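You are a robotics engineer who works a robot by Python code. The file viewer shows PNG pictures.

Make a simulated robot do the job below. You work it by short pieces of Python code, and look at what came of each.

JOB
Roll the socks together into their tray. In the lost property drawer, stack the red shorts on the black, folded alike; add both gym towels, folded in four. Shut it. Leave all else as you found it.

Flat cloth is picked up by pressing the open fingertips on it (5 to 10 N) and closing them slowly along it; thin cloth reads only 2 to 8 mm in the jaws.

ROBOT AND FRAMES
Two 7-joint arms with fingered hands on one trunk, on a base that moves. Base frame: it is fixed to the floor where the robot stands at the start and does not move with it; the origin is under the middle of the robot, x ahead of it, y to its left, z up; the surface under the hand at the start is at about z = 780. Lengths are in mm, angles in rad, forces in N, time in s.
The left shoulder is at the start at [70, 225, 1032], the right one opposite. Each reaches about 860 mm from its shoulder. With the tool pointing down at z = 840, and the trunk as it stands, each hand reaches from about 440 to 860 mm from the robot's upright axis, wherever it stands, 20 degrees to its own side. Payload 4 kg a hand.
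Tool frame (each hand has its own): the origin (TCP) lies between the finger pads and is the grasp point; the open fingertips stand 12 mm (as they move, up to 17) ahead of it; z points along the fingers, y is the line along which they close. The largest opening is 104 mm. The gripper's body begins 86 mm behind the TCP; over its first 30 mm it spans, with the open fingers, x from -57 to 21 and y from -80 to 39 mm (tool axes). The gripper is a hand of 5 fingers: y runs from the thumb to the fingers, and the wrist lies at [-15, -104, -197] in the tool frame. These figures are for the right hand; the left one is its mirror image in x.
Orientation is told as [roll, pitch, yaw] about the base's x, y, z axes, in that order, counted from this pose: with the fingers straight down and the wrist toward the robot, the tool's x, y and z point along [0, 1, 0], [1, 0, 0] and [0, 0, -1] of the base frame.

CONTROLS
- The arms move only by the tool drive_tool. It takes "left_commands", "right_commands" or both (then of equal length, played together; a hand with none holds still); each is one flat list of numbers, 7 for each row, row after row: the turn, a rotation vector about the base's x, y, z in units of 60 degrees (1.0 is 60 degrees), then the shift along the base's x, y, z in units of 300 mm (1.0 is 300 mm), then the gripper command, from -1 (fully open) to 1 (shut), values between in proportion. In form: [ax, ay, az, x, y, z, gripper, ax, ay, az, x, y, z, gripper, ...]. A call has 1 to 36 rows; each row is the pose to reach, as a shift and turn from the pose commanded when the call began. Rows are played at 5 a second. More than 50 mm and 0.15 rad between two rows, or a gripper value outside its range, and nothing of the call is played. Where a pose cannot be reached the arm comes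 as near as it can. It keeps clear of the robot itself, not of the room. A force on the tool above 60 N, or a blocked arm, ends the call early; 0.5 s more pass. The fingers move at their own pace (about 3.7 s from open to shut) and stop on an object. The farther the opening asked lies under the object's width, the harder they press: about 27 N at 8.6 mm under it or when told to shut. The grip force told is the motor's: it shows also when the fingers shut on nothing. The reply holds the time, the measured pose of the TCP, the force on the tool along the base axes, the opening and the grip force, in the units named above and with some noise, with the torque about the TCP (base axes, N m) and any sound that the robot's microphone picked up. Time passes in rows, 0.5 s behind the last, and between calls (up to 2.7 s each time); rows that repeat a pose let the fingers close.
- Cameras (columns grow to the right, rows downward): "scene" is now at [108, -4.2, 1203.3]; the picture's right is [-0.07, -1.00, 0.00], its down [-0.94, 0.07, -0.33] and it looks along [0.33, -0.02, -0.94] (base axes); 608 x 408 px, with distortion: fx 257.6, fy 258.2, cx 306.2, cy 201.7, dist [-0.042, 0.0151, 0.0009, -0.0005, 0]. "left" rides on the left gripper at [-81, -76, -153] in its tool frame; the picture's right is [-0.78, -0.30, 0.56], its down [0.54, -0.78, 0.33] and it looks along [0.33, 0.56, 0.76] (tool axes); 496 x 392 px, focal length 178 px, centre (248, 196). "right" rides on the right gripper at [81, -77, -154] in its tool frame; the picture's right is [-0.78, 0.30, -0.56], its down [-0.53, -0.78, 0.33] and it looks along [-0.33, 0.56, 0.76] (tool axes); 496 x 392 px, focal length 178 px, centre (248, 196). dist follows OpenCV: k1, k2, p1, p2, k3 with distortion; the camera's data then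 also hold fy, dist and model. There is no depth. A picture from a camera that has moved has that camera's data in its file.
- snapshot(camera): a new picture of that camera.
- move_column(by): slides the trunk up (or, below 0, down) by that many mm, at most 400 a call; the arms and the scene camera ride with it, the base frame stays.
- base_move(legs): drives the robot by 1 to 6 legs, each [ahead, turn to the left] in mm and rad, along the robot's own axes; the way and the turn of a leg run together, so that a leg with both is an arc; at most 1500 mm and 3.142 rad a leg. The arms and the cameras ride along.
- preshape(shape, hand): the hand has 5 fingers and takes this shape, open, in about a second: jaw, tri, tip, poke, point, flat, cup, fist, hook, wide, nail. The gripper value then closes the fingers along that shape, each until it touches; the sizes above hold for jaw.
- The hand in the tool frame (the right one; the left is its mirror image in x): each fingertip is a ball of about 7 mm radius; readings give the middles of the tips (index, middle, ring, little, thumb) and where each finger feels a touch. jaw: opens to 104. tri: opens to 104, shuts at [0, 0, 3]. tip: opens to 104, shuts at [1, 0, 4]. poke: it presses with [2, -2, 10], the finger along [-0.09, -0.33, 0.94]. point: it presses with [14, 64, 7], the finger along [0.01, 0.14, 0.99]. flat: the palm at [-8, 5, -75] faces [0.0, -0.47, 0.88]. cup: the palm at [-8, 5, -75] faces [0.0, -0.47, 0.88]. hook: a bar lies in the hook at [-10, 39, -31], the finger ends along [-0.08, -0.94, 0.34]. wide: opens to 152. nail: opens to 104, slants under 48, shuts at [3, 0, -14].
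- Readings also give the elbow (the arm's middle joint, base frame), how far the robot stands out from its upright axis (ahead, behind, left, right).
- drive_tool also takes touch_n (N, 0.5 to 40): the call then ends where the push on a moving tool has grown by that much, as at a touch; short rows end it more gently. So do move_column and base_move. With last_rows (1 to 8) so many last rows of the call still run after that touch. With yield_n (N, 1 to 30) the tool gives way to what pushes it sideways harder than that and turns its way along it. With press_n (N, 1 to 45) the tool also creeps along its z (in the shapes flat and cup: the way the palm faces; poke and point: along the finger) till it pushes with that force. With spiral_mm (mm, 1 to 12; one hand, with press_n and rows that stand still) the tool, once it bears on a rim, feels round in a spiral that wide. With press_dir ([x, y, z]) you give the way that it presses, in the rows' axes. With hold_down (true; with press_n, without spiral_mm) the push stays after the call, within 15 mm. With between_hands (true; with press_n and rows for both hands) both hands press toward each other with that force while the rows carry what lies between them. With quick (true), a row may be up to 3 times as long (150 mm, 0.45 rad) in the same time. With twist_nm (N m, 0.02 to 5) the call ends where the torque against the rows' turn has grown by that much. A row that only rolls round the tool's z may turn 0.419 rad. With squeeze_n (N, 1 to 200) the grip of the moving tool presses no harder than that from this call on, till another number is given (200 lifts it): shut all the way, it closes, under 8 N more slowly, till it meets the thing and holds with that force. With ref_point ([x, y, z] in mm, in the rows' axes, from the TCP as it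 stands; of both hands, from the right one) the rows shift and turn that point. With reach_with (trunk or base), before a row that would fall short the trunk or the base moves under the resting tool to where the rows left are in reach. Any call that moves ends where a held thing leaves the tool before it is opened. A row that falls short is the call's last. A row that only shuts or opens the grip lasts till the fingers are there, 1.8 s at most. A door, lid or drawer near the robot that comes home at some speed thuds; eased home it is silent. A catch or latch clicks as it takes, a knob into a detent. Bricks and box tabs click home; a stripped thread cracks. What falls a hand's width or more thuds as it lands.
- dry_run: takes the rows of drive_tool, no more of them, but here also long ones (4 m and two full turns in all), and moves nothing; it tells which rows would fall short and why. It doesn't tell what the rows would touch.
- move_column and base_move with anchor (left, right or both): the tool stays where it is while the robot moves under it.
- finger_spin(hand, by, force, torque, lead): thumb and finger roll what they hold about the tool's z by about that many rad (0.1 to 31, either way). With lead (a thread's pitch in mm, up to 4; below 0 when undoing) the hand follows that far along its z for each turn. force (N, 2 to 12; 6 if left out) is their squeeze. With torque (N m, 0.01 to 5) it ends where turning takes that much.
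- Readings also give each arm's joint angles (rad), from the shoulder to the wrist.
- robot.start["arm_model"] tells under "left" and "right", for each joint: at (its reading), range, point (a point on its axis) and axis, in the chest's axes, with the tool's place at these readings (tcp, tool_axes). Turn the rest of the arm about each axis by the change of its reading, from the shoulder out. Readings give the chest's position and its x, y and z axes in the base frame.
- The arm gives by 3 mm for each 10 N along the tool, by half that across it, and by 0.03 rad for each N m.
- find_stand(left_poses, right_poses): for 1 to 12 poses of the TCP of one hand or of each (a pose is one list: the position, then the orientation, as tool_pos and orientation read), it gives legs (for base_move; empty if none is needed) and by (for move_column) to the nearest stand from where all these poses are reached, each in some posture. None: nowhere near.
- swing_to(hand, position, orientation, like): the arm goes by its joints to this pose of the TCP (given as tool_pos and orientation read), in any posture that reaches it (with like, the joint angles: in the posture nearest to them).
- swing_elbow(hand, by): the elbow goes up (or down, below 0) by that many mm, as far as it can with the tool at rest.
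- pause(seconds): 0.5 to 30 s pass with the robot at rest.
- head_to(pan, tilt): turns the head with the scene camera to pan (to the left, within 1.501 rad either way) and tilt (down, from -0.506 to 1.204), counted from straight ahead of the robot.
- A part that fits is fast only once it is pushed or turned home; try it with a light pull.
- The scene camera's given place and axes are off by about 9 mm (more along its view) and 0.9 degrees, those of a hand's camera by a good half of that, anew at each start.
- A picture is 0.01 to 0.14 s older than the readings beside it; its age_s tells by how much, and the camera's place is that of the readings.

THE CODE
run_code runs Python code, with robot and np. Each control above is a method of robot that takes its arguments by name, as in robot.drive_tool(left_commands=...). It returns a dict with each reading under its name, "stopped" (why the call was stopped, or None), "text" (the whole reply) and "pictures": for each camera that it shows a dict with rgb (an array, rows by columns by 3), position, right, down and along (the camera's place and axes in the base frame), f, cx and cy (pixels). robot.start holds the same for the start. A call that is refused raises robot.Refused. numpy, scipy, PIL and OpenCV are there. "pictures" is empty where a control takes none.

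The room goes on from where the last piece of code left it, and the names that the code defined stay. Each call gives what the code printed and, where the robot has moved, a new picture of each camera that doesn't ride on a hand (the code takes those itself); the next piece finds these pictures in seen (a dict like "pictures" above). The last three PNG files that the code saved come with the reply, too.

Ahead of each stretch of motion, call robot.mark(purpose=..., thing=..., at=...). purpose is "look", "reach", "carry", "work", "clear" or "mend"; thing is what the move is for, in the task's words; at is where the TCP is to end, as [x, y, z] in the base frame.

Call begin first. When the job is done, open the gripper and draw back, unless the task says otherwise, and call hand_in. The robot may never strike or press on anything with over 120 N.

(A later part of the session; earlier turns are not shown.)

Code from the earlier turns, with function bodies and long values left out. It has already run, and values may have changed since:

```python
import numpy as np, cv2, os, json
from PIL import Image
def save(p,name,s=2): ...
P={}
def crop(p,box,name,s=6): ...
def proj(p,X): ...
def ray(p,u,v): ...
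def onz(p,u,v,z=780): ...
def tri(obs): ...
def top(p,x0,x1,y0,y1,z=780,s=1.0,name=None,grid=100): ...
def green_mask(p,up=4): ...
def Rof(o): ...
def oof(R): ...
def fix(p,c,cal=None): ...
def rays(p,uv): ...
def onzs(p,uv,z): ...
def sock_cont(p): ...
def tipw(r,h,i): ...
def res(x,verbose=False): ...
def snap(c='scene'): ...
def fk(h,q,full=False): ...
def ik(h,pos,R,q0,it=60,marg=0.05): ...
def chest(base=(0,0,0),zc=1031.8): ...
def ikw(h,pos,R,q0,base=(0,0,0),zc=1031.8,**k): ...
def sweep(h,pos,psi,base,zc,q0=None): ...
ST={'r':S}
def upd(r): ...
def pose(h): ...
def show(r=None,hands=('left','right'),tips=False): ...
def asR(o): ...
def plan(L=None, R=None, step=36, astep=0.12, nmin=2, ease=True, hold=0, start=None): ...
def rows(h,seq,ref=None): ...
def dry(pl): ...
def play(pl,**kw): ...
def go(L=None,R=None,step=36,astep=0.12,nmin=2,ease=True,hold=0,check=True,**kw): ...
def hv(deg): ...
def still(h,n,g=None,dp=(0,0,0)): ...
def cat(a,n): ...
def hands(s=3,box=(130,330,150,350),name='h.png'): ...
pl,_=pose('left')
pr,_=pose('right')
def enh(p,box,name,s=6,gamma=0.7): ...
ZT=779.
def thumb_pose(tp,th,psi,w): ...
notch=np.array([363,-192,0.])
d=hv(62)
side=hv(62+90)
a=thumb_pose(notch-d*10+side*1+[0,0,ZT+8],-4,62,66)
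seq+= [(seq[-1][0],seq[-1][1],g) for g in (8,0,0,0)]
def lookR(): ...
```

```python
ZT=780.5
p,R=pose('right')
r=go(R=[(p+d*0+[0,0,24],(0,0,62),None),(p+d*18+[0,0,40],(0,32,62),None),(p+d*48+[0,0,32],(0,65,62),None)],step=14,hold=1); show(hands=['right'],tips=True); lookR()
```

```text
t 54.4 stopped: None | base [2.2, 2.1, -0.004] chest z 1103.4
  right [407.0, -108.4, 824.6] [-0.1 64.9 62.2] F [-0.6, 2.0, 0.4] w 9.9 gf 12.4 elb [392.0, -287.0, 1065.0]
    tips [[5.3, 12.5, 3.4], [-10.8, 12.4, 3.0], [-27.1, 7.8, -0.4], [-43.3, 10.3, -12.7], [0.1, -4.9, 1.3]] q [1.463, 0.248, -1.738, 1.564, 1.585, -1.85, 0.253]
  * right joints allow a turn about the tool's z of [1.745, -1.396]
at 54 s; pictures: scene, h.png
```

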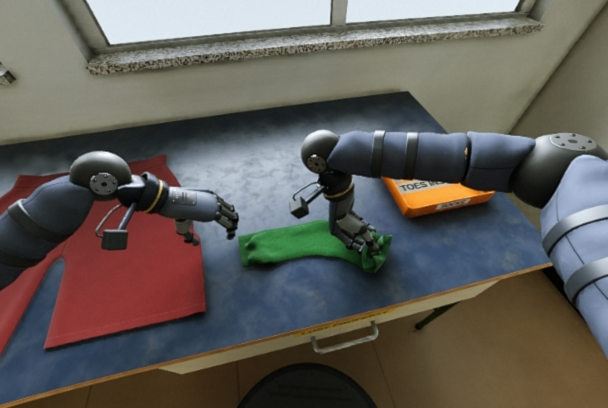

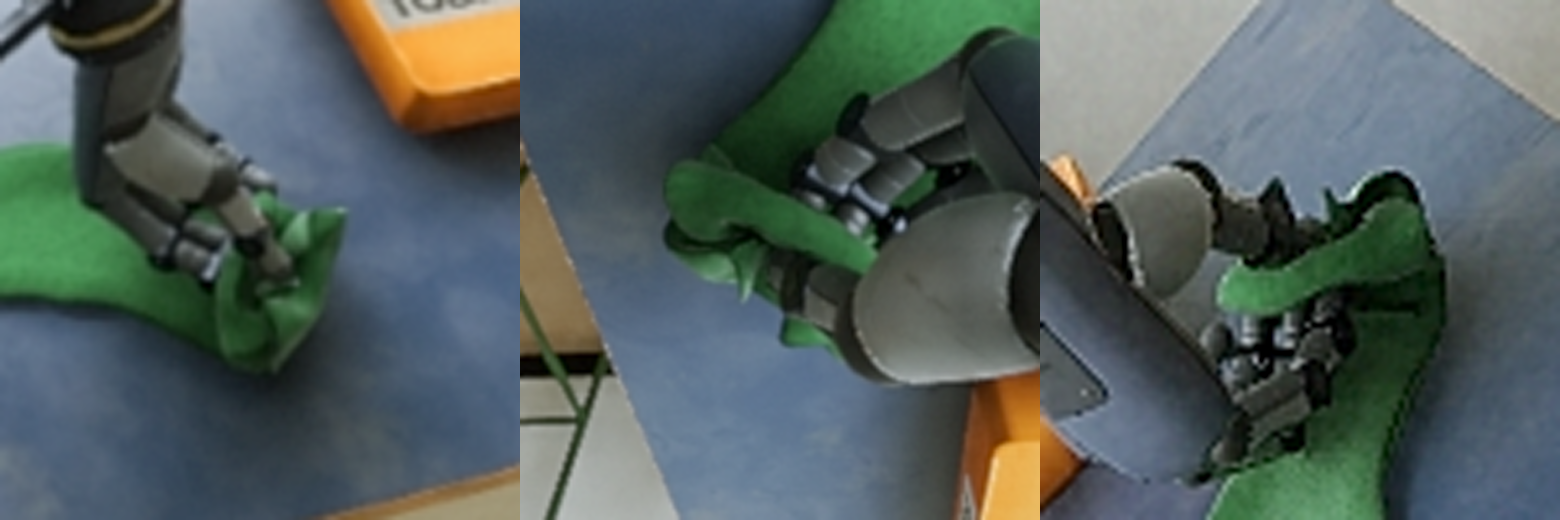

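```python
p,R=pose('right')
r=go(R=[(p+hv(66)*26+[0,0,-3],(0,66,64),None),(p+hv(66)*34+[0,0,-13],(0,62,66),None)],step=10,hold=1); show(hands=['right'],tips=True); lookR()
```

```text
t 56.1 stopped: None | base [2.2, 2.1, -0.004] chest z 1103.4
  right [421.3, -76.7, 812.5] [-0.6 61.7 65.1] F [-1.2, -0.2, 4.6] w 9.0 gf 11.9 elb [397.0, -258.0, 1072.0]
    tips [[5.3, 12.5, 3.4], [-10.6, 10.9, 3.0], [-27.1, 7.8, -0.4], [-43.3, 10.3, -12.7], [0.1, -4.9, 1.3]] q [1.489, 0.159, -1.791, 1.484, 1.587, -1.758, 0.194]
  * right joints allow a turn about the tool's z of [1.571, -1.222]
at 56 s; pictures: scene, h.png
```

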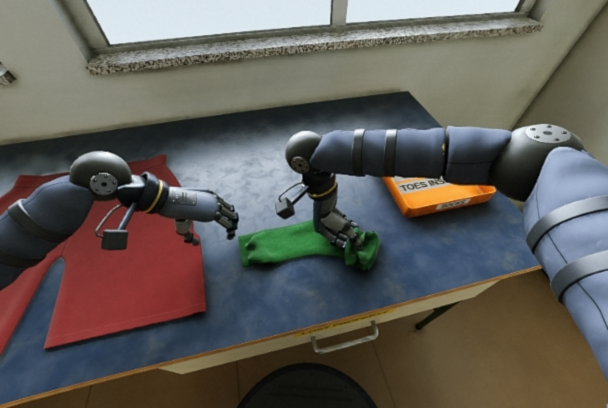

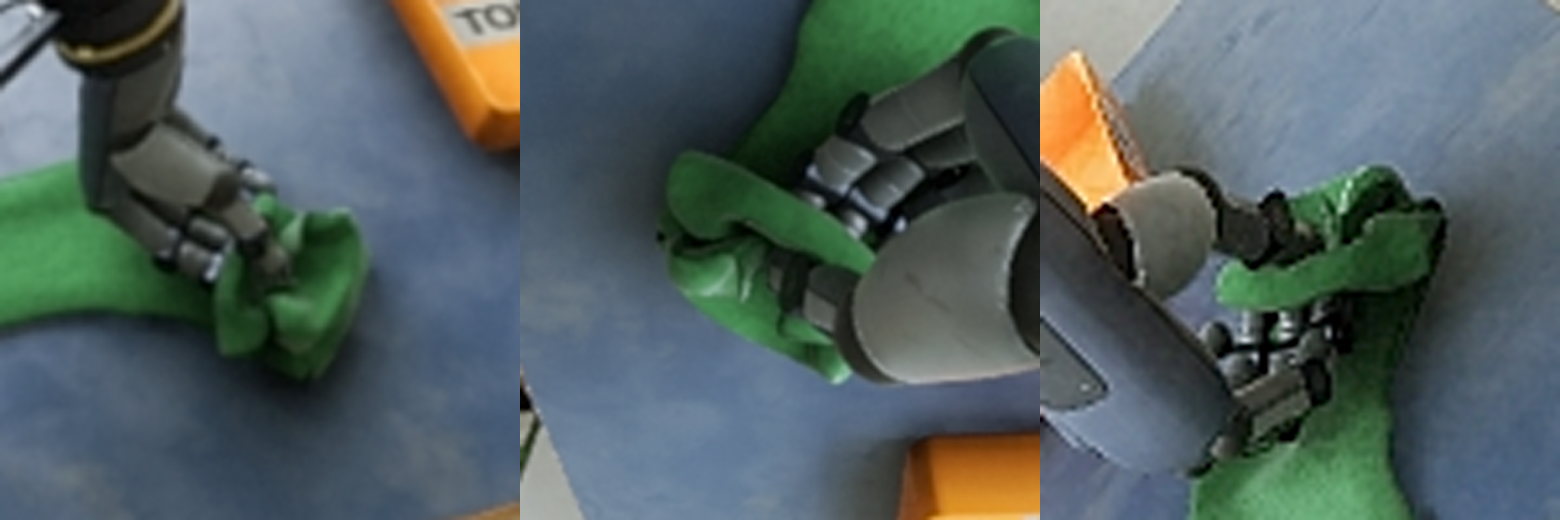

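```python
def finger_pose(fp,th,psi,w):
    R=asR((0,th,psi)); return (np.array(fp,float)-R@np.array([0,(w/2+7),3.5]),R,w)
p,R=pose('right'); f0=p+R@np.array([0,11.5,3.5]); print(f0)
d=hv(68)
r=go(R=[finger_pose(f0+d*6+[0,0,5],58,66,26),finger_pose(f0+d*28+[0,0,8],42,68,55),finger_pose(f0+d*36+[0,0,10],12,70,90)],step=14,hold=1); show(hands=['right'],tips=True); lookR()
top(P['s'],300,600,-250,250,z=795,s=2.4,name='t1.png',grid=50);
```

```text
[422.33279075 -74.56765998 800.71498963]
t 59.5 stopped: None | base [2.2, 2.1, -0.004] chest z 1104.1
  right [418.4, -88.6, 824.4] [-0.2 12.4 70.1] F [0.2, 1.0, 0.1] w 89.6 gf 0.0 elb [313.0, -444.0, 1055.0]
    tips [[6.7, 51.8, 4.7], [-11.2, 52.6, 3.4], [-28.3, 51.9, 0.9], [-42.7, 51.5, -16.0], [0.3, -53.1, 2.8]] q [1.37, 0.784, -1.555, 2.093, 1.34, -1.105, 0.096]
  * right joints allow a turn about the tool's z of [2.618, -3.142]
at 60 s; pictures: scene, h.png, t1.png
```

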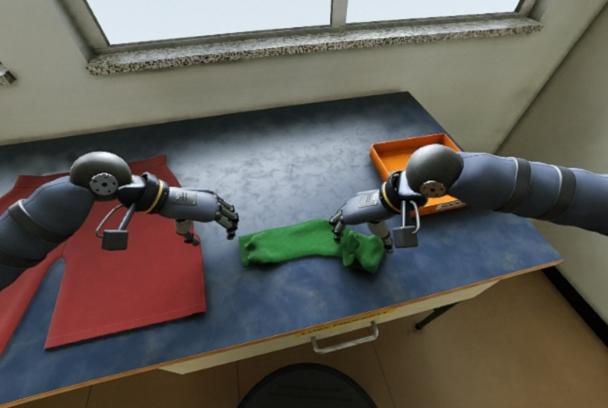

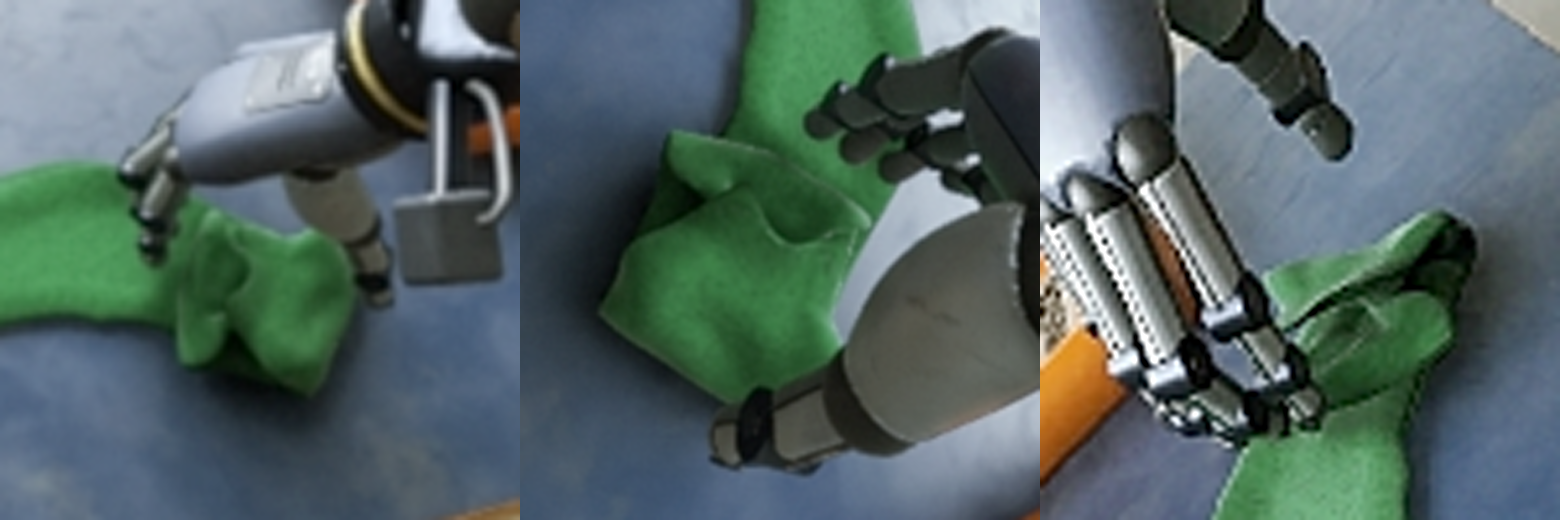

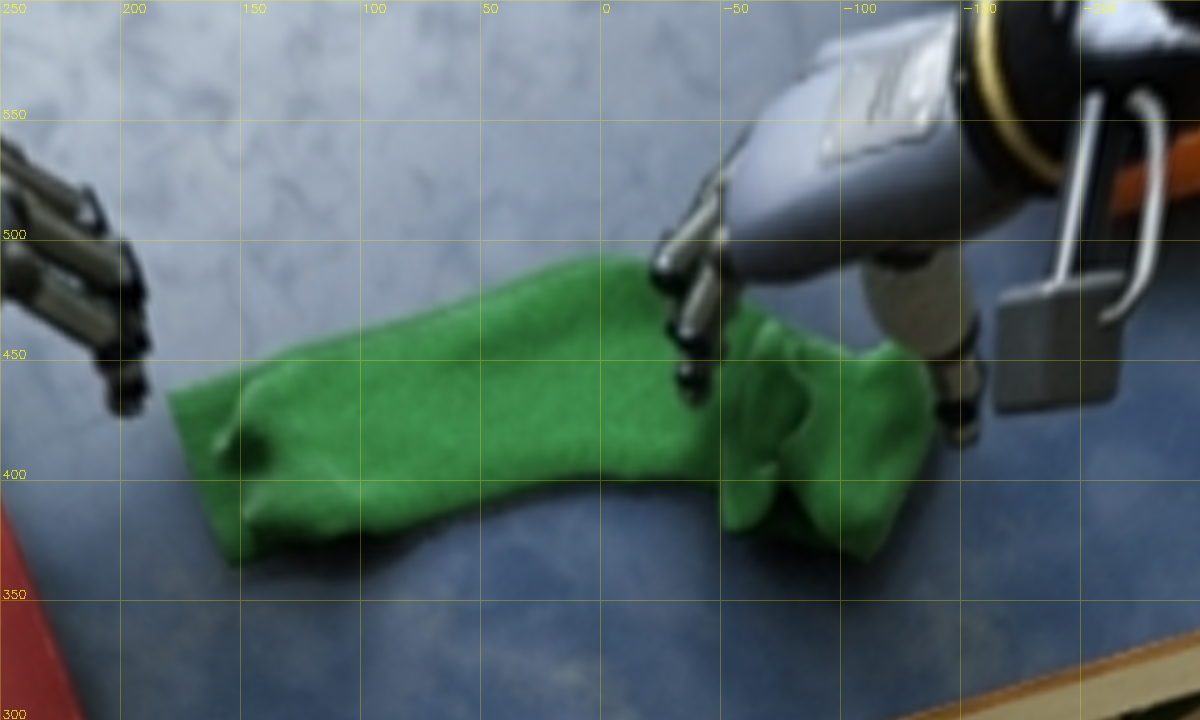

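```python
d=hv(76); back=np.array([404,-124,0.])
a=thumb_pose(back-d*14+[0,0,ZT+8.5],-6,76,86)
r=go(R=[(a[0]+[0,0,16]-d*3,(0,0,74),88),a],step=14,hold=0); show(hands=['right'])
seq=[thumb_pose(back+d*(-14+40*f)+[0,0,ZT+8],-6-24*f,76,86-62*f) for f in np.linspace(0.1,1,11)]
seq+= [(seq[-1][0],seq[-1][1],g) for g in (16,8,8)]
print(dry({'right':seq}))
r=play({'right':seq},squeeze_n=12); show(hands=['right'],tips=True); lookR()
```

```text
t 60.9 stopped: None | base [2.2, 2.1, -0.004] chest z 1104.2
  right [412.9, -89.8, 796.1] [-0.1 -6.1 76. ] F [-0.3, 0.4, 3.2] w 86.1 gf 0.1 elb [256.0, -487.0, 1027.0]
  * right_touch [None, None, None, None, [2.8, -57.6, 9.8]]
  * right joints allow a turn about the tool's z of [2.618, -3.142]
(True, 14, ['every row is in reach'])
t 64.7 stopped: None | base [2.2, 2.1, -0.004] chest z 1104.1
  right [414.2, -82.9, 800.8] [ -0.1 -30.1  76.6] F [0.1, -0.3, 2.1] w 18.0 gf 12.0 elb [199.0, -508.0, 993.0]
    tips [[5.1, 14.7, 2.7], [-11.1, 16.9, 3.8], [-27.9, 13.3, 1.0], [-41.6, 16.1, -12.1], [1.2, -5.1, -0.5]] q [0.829, 1.089, -1.318, 2.047, 2.105, -0.4, -1.138]
  * left_mean force [-0.36, -1.81, 0.07]
  * right_mean force [0.04, -0.33, 2.05]
  * right joints allow a turn about the tool's z of [0.175, -3.142]
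at 65 s; pictures: scene, h.png
```

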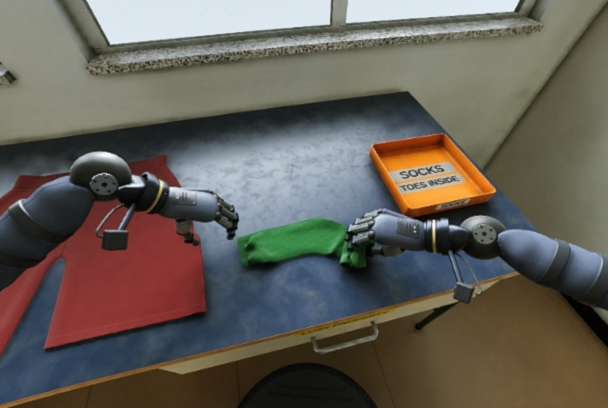

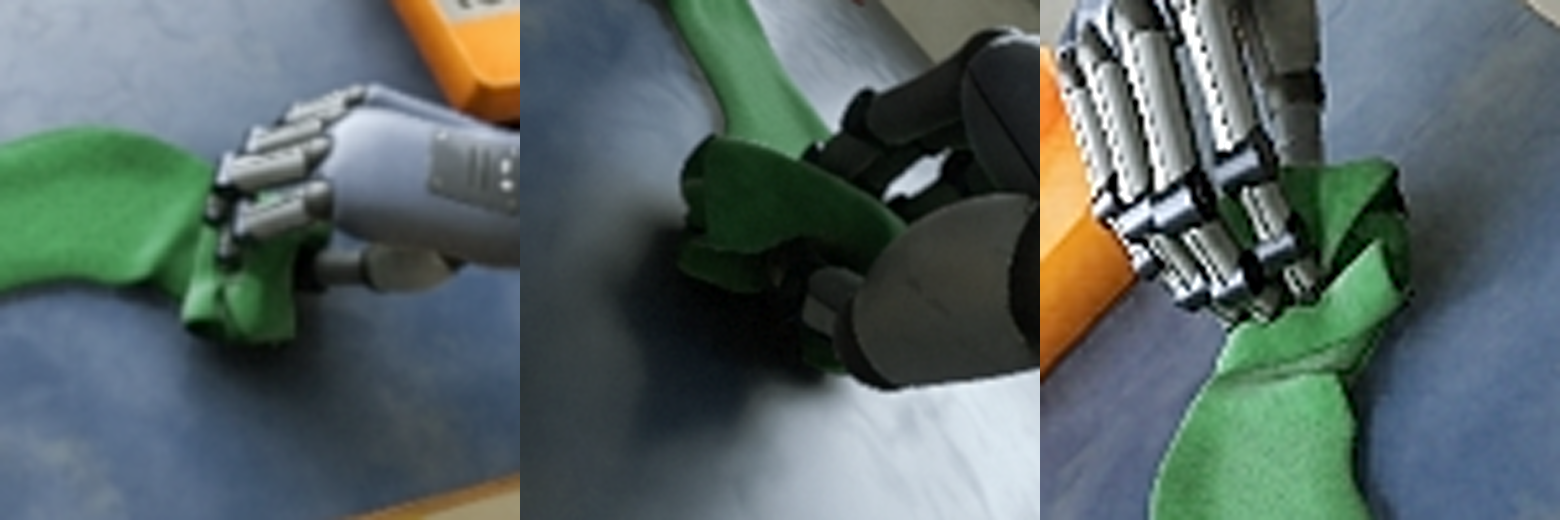

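```python
p,R=pose('right'); d=hv(76)
r=go(R=[(p+d*6+[0,0,20],(0,-2,77),None),(p+d*24+[0,0,34],(0,32,80),None),(p+d*50+[0,0,30],(0,62,83),None),(p+d*62+[0,0,16],(0,63,84),None)],step=14,hold=1); show(hands=['right'],tips=True); lookR()
```

```text
t 68.6 stopped: None | base [2.2, 2.1, -0.004] chest z 1105.3
  right [428.8, -22.0, 817.2] [-0.2 62.8 83.6] F [-2.0, 0.1, 2.2] w 13.9 gf 12.4 elb [398.0, -191.0, 1080.0]
    tips [[6.1, 15.0, 2.6], [-11.1, 14.8, 3.3], [-28.0, 10.0, 0.3], [-43.0, 13.0, -11.6], [-0.1, -5.1, 0.5]] q [1.51, -0.044, -1.827, 1.384, 1.545, -1.759, -0.024]
  * right joints allow a turn about the tool's z of [1.396, -1.047]
at 69 s; pictures: scene, h.png
```

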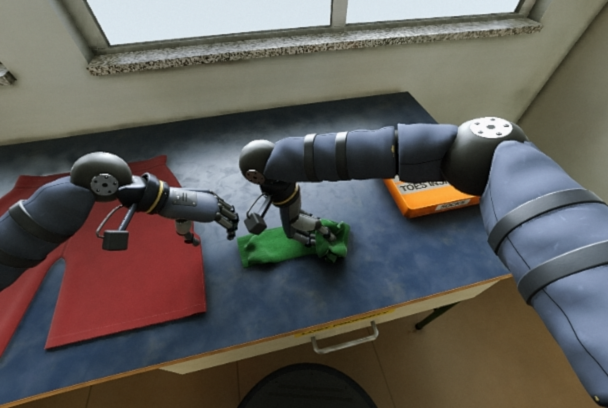

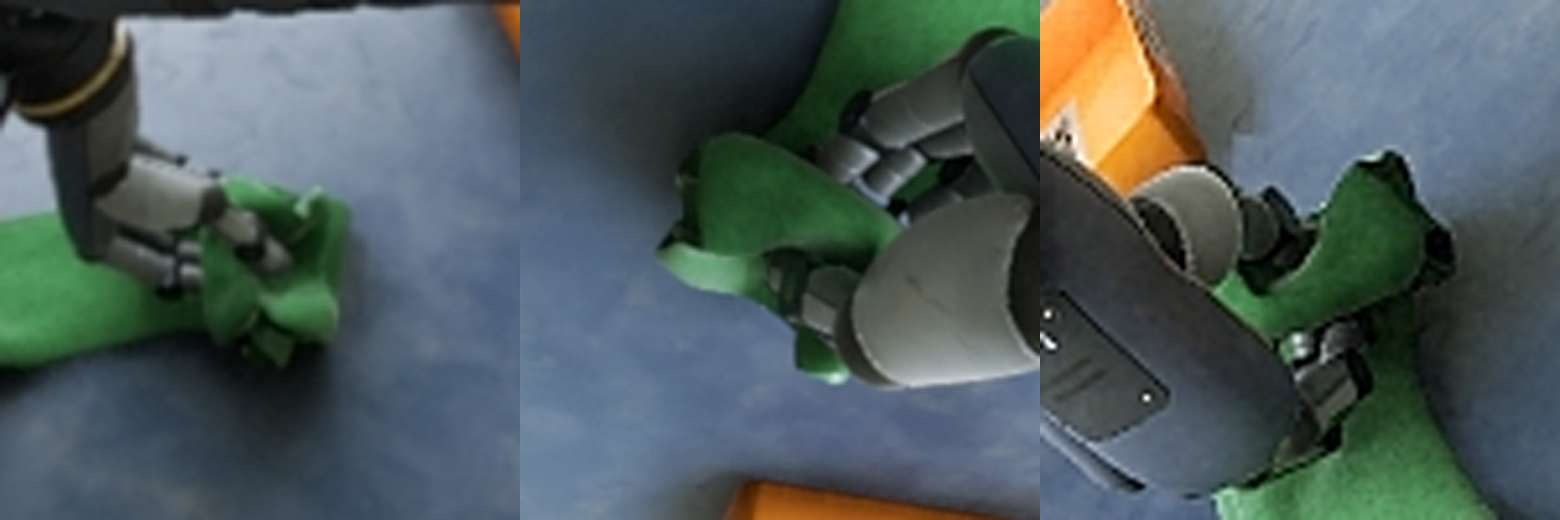

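```python
p,R=pose('right'); f0=p+R@np.array([0,14.5,3.5]); print(f0)
d=hv(88); pl,_=pose('left')
r=go(R=[finger_pose(f0+d*6+[0,0,5],58,85,30),finger_pose(f0+d*28+[0,0,7],42,88,58),finger_pose(f0+d*38+[0,0,9],12,92,92)],
     L=[(pl+[3,25,20],(0,0,-64),None),(pl+[12,100,65],(0,0,-48),None),(pl+[25,170,80],(0,0,-30),None)],step=24,hold=1); show(hands=['right'],tips=True); lookR()
top(P['s'],300,600,-250,250,z=800,s=2.4,name='t1.png',grid=50);
```

```text
[429.20616519 -18.5075555  802.70386737]
t 71.7 stopped: None | base [2.2, 2.1, -0.004] chest z 1104.2
  right [433.1, -32.5, 825.6] [-0.1 12.3 91.9] F [-1.0, 0.7, 1.1] w 94.8 gf 0.0 elb [350.0, -387.0, 1037.0]
    tips [[5.8, 54.2, 4.1], [-10.5, 52.7, 4.6], [-28.1, 53.8, 1.3], [-43.6, 53.1, -17.3], [-0.5, -54.6, 3.2]] q [1.328, 0.571, -1.478, 1.892, 1.494, -1.185, -0.319]
  * left joints allow a turn about the tool's z of [2.967, -0.175]
  * right joints allow a turn about the tool's z of [2.967, -2.793]
at 72 s; pictures: scene, h.png, t1.png
```

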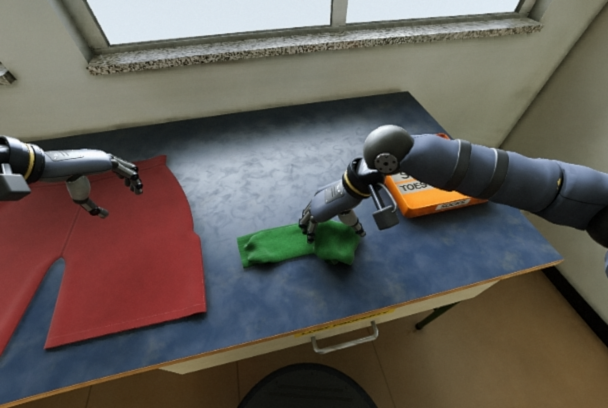

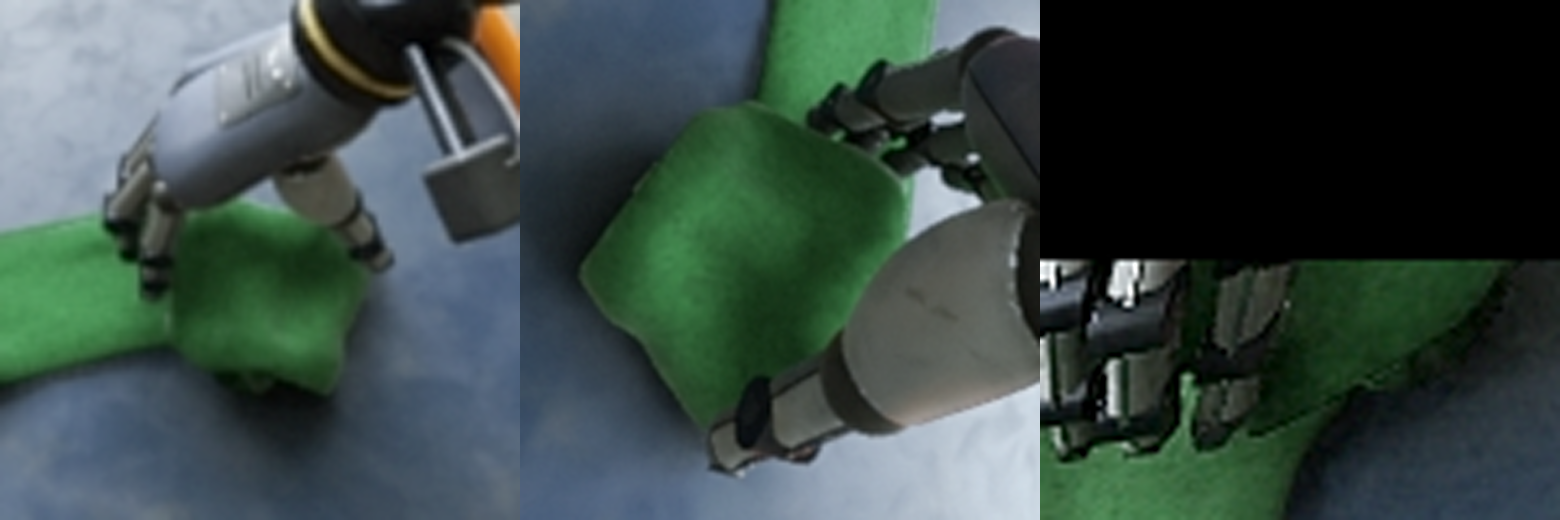

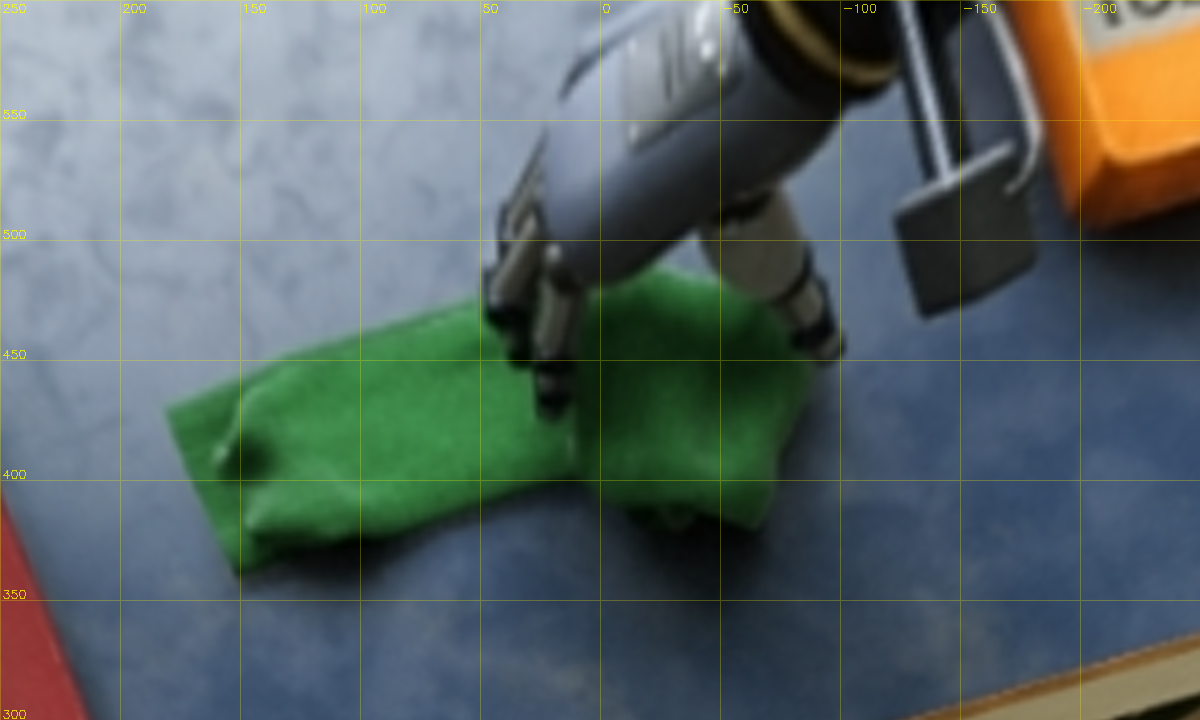

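```python
d=hv(87); back=np.array([428,-78,0.])
a=thumb_pose(back-d*14+[0,0,ZT+8.5],-5,87,98)
r=go(R=[(a[0]+[0,0,18]-d*3,(0,2,89),100),a],step=14,hold=0); show(hands=['right'])
seq=[thumb_pose(back+d*(-14+28*f)+[0,0,ZT+8.5],-5-10*f**2,87,98-62*f) for f in np.linspace(0.1,1,11)]
seq+= [seq[-1]]
r=play({'right':seq},squeeze_n=12); show(hands=['right'],tips=True); lookR()
```

```text
t 73.2 stopped: None | base [2.2, 2.1, -0.004] chest z 1102.9
  right [429.9, -36.1, 796.3] [ 0.1 -5.  86.8] F [-1.6, -1.2, 2.7] w 96.6 gf 0.2 elb [302.0, -437.0, 999.0]
  * right joints allow a turn about the tool's z of [1.92, -2.967]
t 76.1 stopped: None | base [2.2, 2.1, -0.004] chest z 1102.9
  right [430.0, -40.0, 797.9] [ -0.3 -15.1  87.4] F [0.1, 0.9, 0.9] w 28.4 gf 1.0 elb [274.0, -456.0, 984.0]
    tips [[6.2, 24.3, 3.7], [-10.9, 19.2, 4.0], [-28.0, 18.2, -0.2], [-42.3, 19.7, -12.4], [1.4, -16.8, 1.8]] q [1.023, 0.834, -1.347, 1.943, 1.695, -0.735, -0.7]
  * right joints allow a turn about the tool's z of [2.094, -2.967]
at 76 s; pictures: scene, h.png
```

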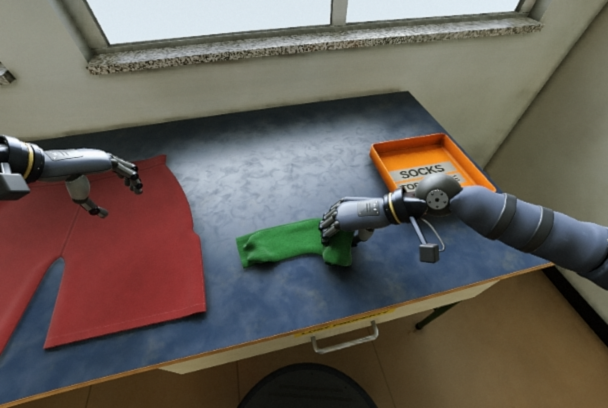

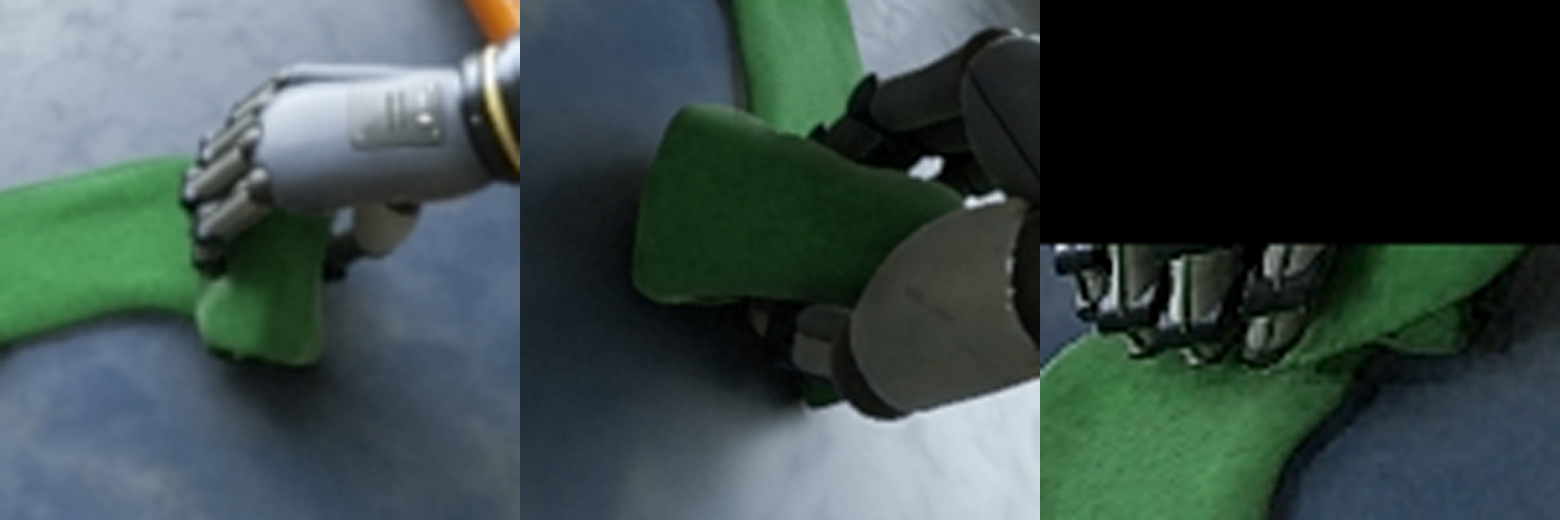

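```python
p,R=pose('right'); d=hv(92)
r=play({'right':cat(still('right',3,14),1)},squeeze_n=10); show(hands=['right'])
r=go(R=[(p+d*4+[0,0,18],(0,8,89),None),(p+d*16+[0,0,30],(0,38,93),None),(p+d*36+[0,0,30],(0,66,97),None),(p+d*46+[0,0,21],(0,67,98),None)],step=14,hold=1); show(hands=['right'],tips=True); lookR()
```

```text
t 78.0 stopped: None | base [2.2, 2.1, -0.004] chest z 1102.9
  right [430.0, -39.9, 797.9] [ -0.3 -15.1  87.4] F [0.2, 0.9, 0.9] w 18.0 gf 9.8 elb [274.0, -456.0, 984.0]
  * left_mean force [0.31, -1.51, -0.3]
  * right_mean force [0.14, 0.78, 0.87]
  * right joints allow a turn about the tool's z of [2.094, -2.967]
t 81.3 stopped: None | base [2.2, 2.1, -0.004] chest z 1104.2
  right [428.6, 6.2, 819.5] [-0.7 66.9 97.1] F [-1.4, -0.5, 1.0] w 17.4 gf 10.2 elb [389.0, -156.0, 1051.0]
    tips [[5.6, 14.5, 3.1], [-10.8, 13.0, 3.4], [-27.8, 11.4, 0.1], [-41.7, 13.3, -12.8], [-0.5, -6.8, 0.0]] q [1.417, -0.15, -1.747, 1.349, 1.354, -1.901, -0.19]
  * right joints allow a turn about the tool's z of [1.222, -0.698]
at 82 s; pictures: scene, h.png
```

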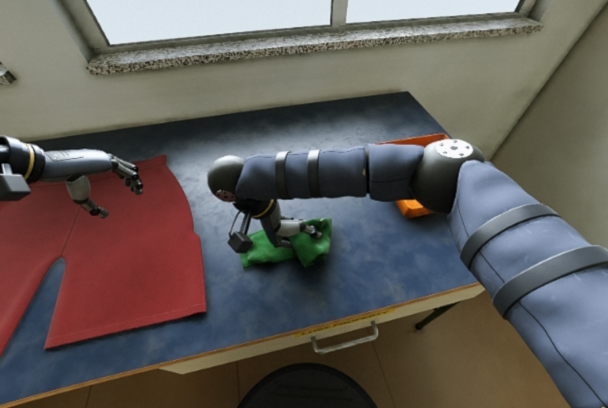

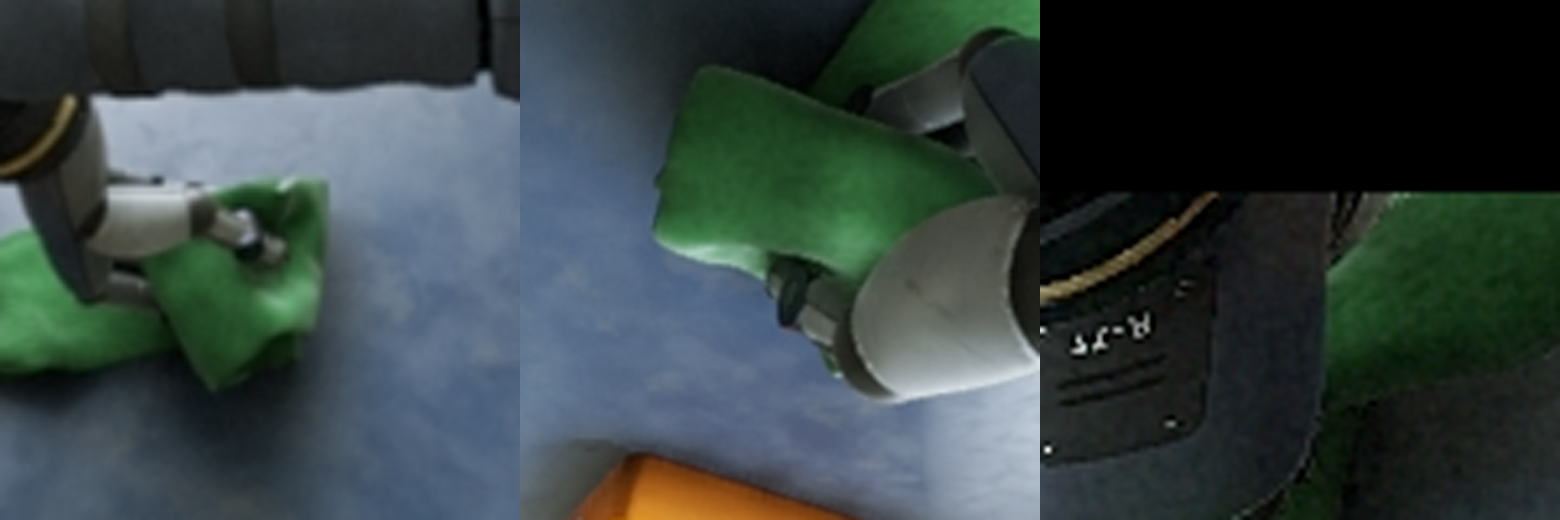

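```python
p,R=pose('right'); f0=p+R@np.array([0,14,3.5]); print(f0)
d=hv(100)
r=go(R=[finger_pose(f0+d*6+[0,0,2],62,97,36),finger_pose(f0+d*42+[0,0,4],48,100,62),finger_pose(f0+d*58+[0,0,6],14,103,92)],step=16,hold=1); show(hands=['right'],tips=True); lookR()
top(P['s'],300,600,-250,250,z=805,s=2.4,name='t1.png',grid=50);
```

```text
[428.36067601   8.45596588 805.24856702]
t 84.7 stopped: None | base [2.2, 2.1, -0.004] chest z 1104.5
  right [429.1, 16.1, 826.9] [1.000e-01 1.410e+01 1.032e+02] F [-1.5, 0.2, 0.9] w 92.8 gf 0.1 elb [368.0, -328.0, 1004.0]
    tips [[7.3, 53.1, 3.6], [-10.1, 52.8, 4.0], [-28.3, 53.8, 0.0], [-43.0, 51.8, -16.6], [0.0, -54.4, 3.8]] q [1.23, 0.375, -1.351, 1.775, 1.456, -1.36, -0.464]
  * right joints allow a turn about the tool's z of [3.142, -2.618]
at 85 s; pictures: scene, h.png, t1.png
```

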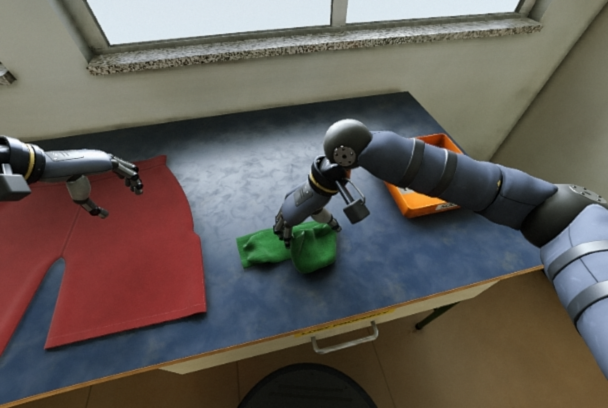

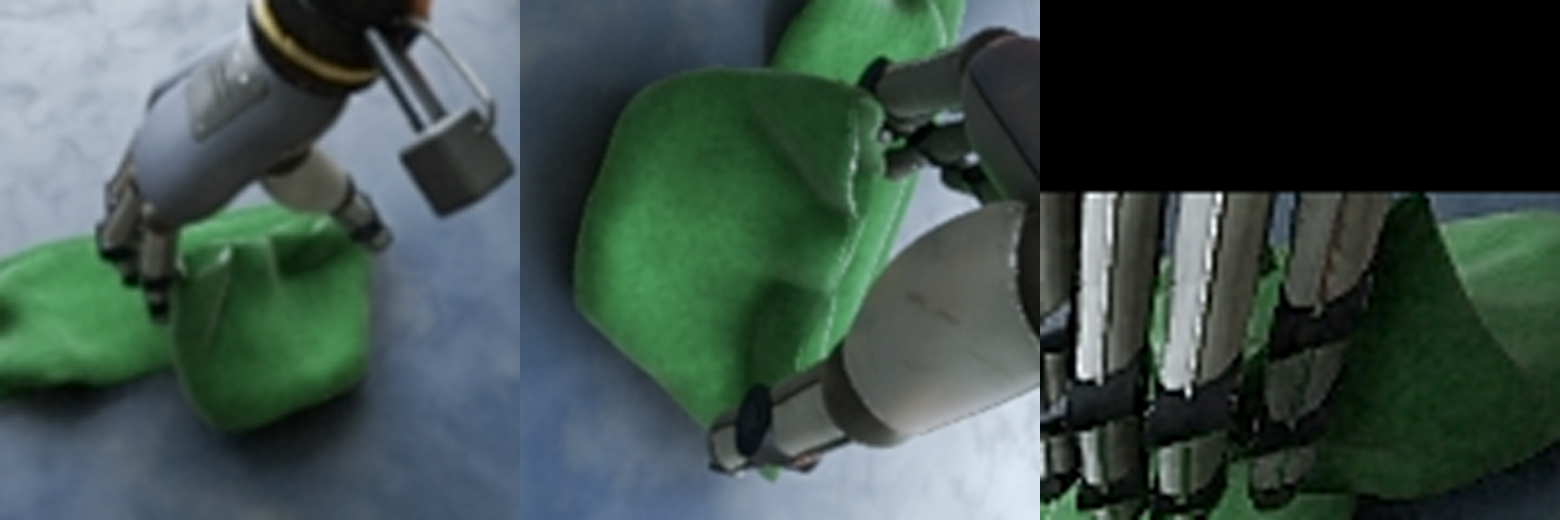

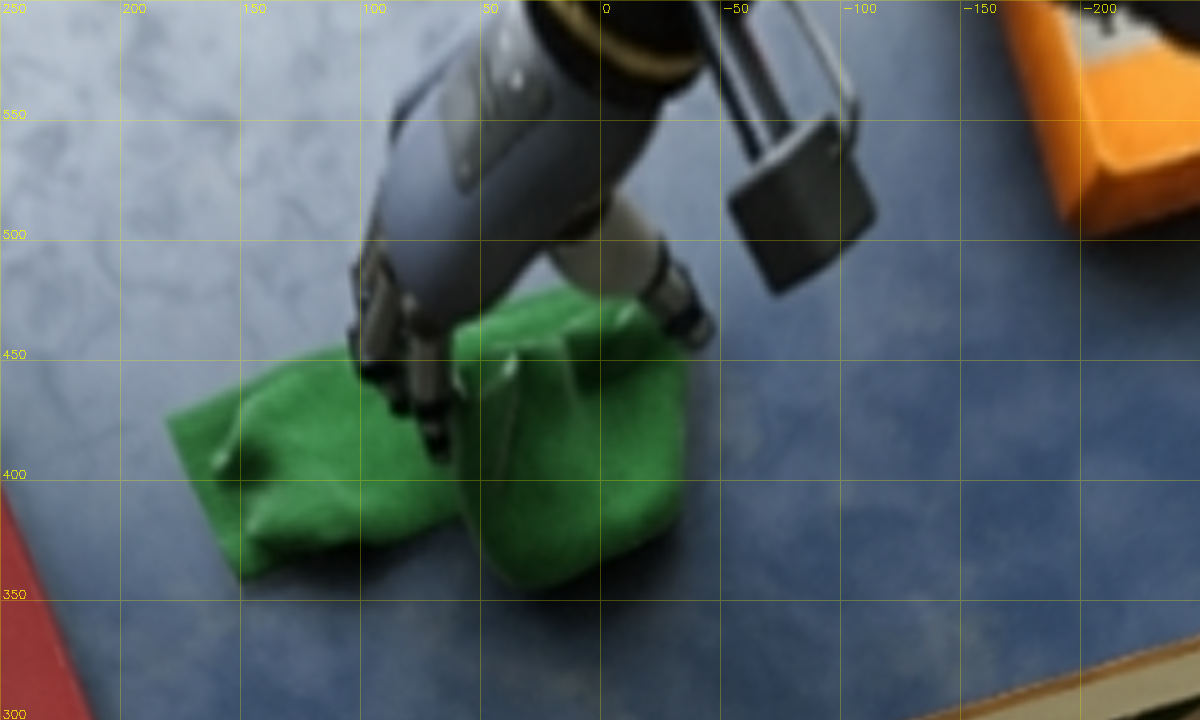

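```python
enh(P['r'],(140,110,360,340),'c1.png',4); enh(P['s'],(225,200,355,290),'c2.png',8); enh(P['l'],(0,0,496,392),'c3.png',2)
```

```text
at 85 s; pictures: c1.png, c2.png, c3.png
```

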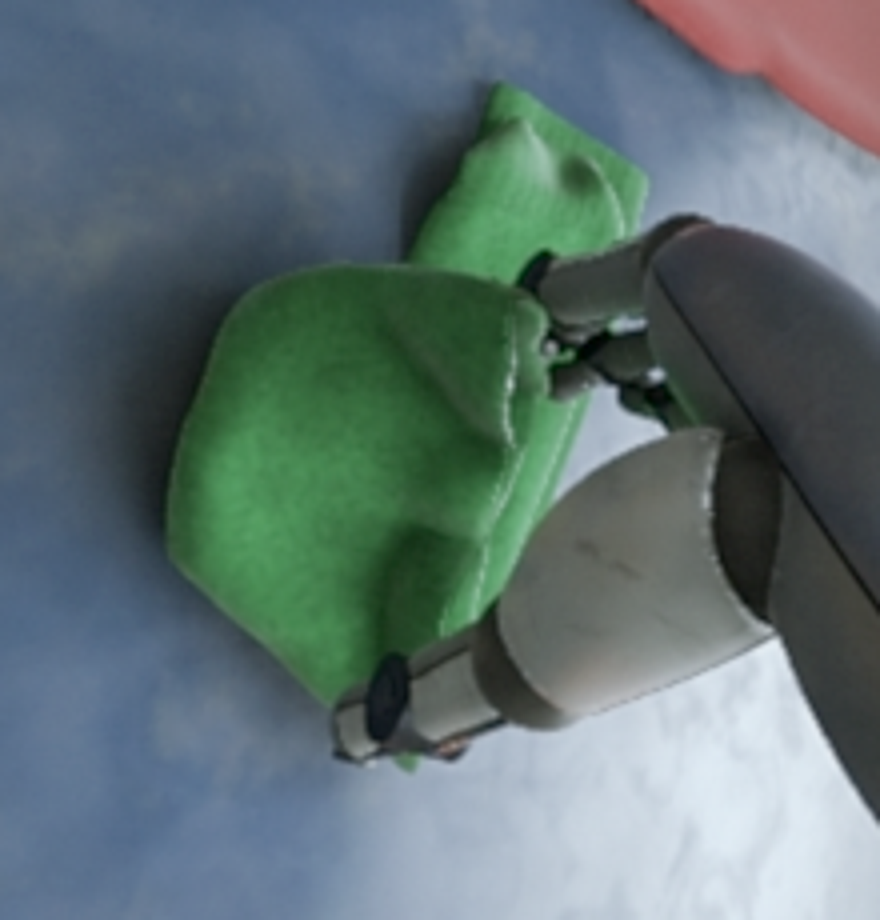

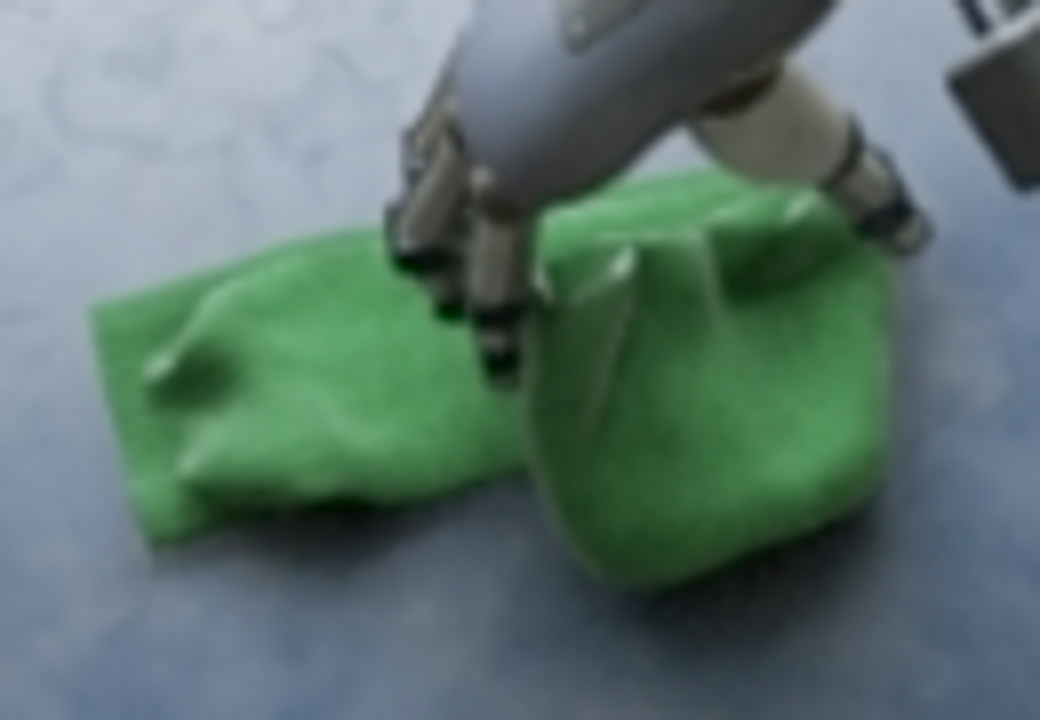

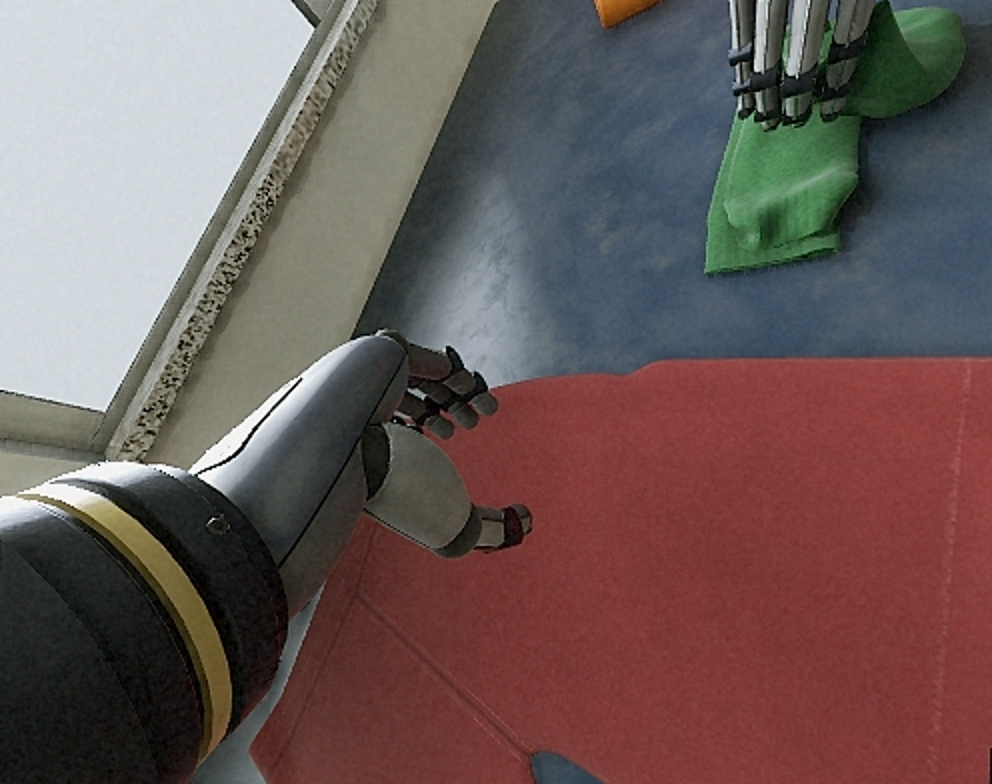

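```python
def T2(a,b): 
    X,e=tri([(P['s'],225+a[0]/8-.5,200+a[1]/8-.5),(P['r'],140+b[0]/4-.5,110+b[1]/4-.5)]); print(X.round(0),e)
T2((628,255),(508,440)); T2((700,235),(490,530)); T2((800,205),(442,630)); T2((545,290),(520,305)); T2((885,470),(172,555)); T2((92,305),(645,178)); T2((150,548),(500,85))
print(P['r']['position'],P['s']['position'])
for z in (790,800,810): print(z,onz(P['s'],225+620/8,200+590/8,z).round(),onz(P['r'],140+215/4,110+330/4,z).round(),onz(P['r'],140+172/4,110+555/4,z).round(),onz(P['s'],225+885/8,200+490/8,z).round())
print([tipw(ST['r'],'right',i).round() for i in range(5)])
```

```text
[423.  34. 848.] [array([0. , 0.1]), array([0.2, 0.1])]
[434.  17. 844.] [array([-0.1, -0.4]), array([-0.8, -0.3])]
[433.  -9. 858.] [array([0.2, 0.7]), array([1.7, 0.6])]
[400.  52. 864.] [array([0.3, 0.9]), array([2. , 0.5])]
[391. -32. 805.] [array([-0.7, -0.3]), array([-1.5,  1. ])]
[434. 186. 788.] [array([0.1, 0.6]), array([0.9, 0.3])]
[366. 156. 787.] [array([-0.2, -0.4]), array([-0.6, -0.1])]
[355.53433963 -30.75575222 988.35810192] [ 146.98305502   11.33358719 1288.77409852]
790 [359.  31. 790.] [361.  19. 790.] [395. -31. 790.] [391. -36. 790.]
800 [355.  31. 800.] [361.  16. 800.] [393. -31. 800.] [386. -35. 800.]
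810 [351.  31. 810.] [360.  14. 810.] [391. -31. 810.] [381. -34. 810.]
[array([410.,  64., 810.]), array([427.,  67., 810.]), array([445.,  73., 814.]), array([459.,  79., 830.]), array([441., -36., 836.])]
at 85 s; pictures: none, as the robot has not moved
```

```python
def tpose(tp,o,w):
    R=asR(o); return (np.array(tp,float)-R@np.array([0,-(w/2+7.5),2.5]),R,w)
d=hv(98); back=np.array([419,-36,0.])
a=tpose(back-d*14+[0,0,ZT+9],(-18,-6,98),102)
r=go(R=[(a[0]+[4,0,22]-d*0,(-10,4,100),104),a],step=12,hold=0); show(hands=['right']); lookR(); os.rename('h.png','h0.png')
seq=[tpose(back+d*(-14+34*f)+[0,0,ZT+9],(-18,-6-19*f**1.5,98),102-72*f) for f in np.linspace(0.1,1,12)]
seq+= [seq[-1]]
print(dry({'right':seq}))
r=play({'right':seq},squeeze_n=10); show(hands=['right'],tips=True); lookR()
```

```text
t 86.2 stopped: None | base [2.2, 2.1, -0.004] chest z 1104.5
  right [411.8, 7.2, 798.9] [-18.1  -6.   97.9] F [0.4, -0.7, 3.1] w 103.8 gf 0.0 elb [291.0, -418.0, 952.0]
  * right joints allow a turn about the tool's z of [2.443, -3.84]
(True, 13, ['every row is in reach'])
t 89.5 stopped: None | base [2.2, 2.1, -0.004] chest z 1104.4
  right [413.6, 3.6, 800.5] [-18.1 -24.8  98.2] F [0.0, -0.6, 2.4] w 28.7 gf 3.2 elb [246.0, -451.0, 939.0]
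    tips [[5.3, 17.8, 2.2], [-10.2, 20.3, 3.1], [-27.0, 17.1, -0.1], [-41.3, 20.0, -11.7], [0.6, -15.2, 0.1]] q [0.789, 0.81, -1.223, 2.042, 1.538, -0.543, -0.925]
  * right joints allow a turn about the tool's z of [2.094, -4.363]
at 90 s; pictures: scene, h0.png, h.png
```

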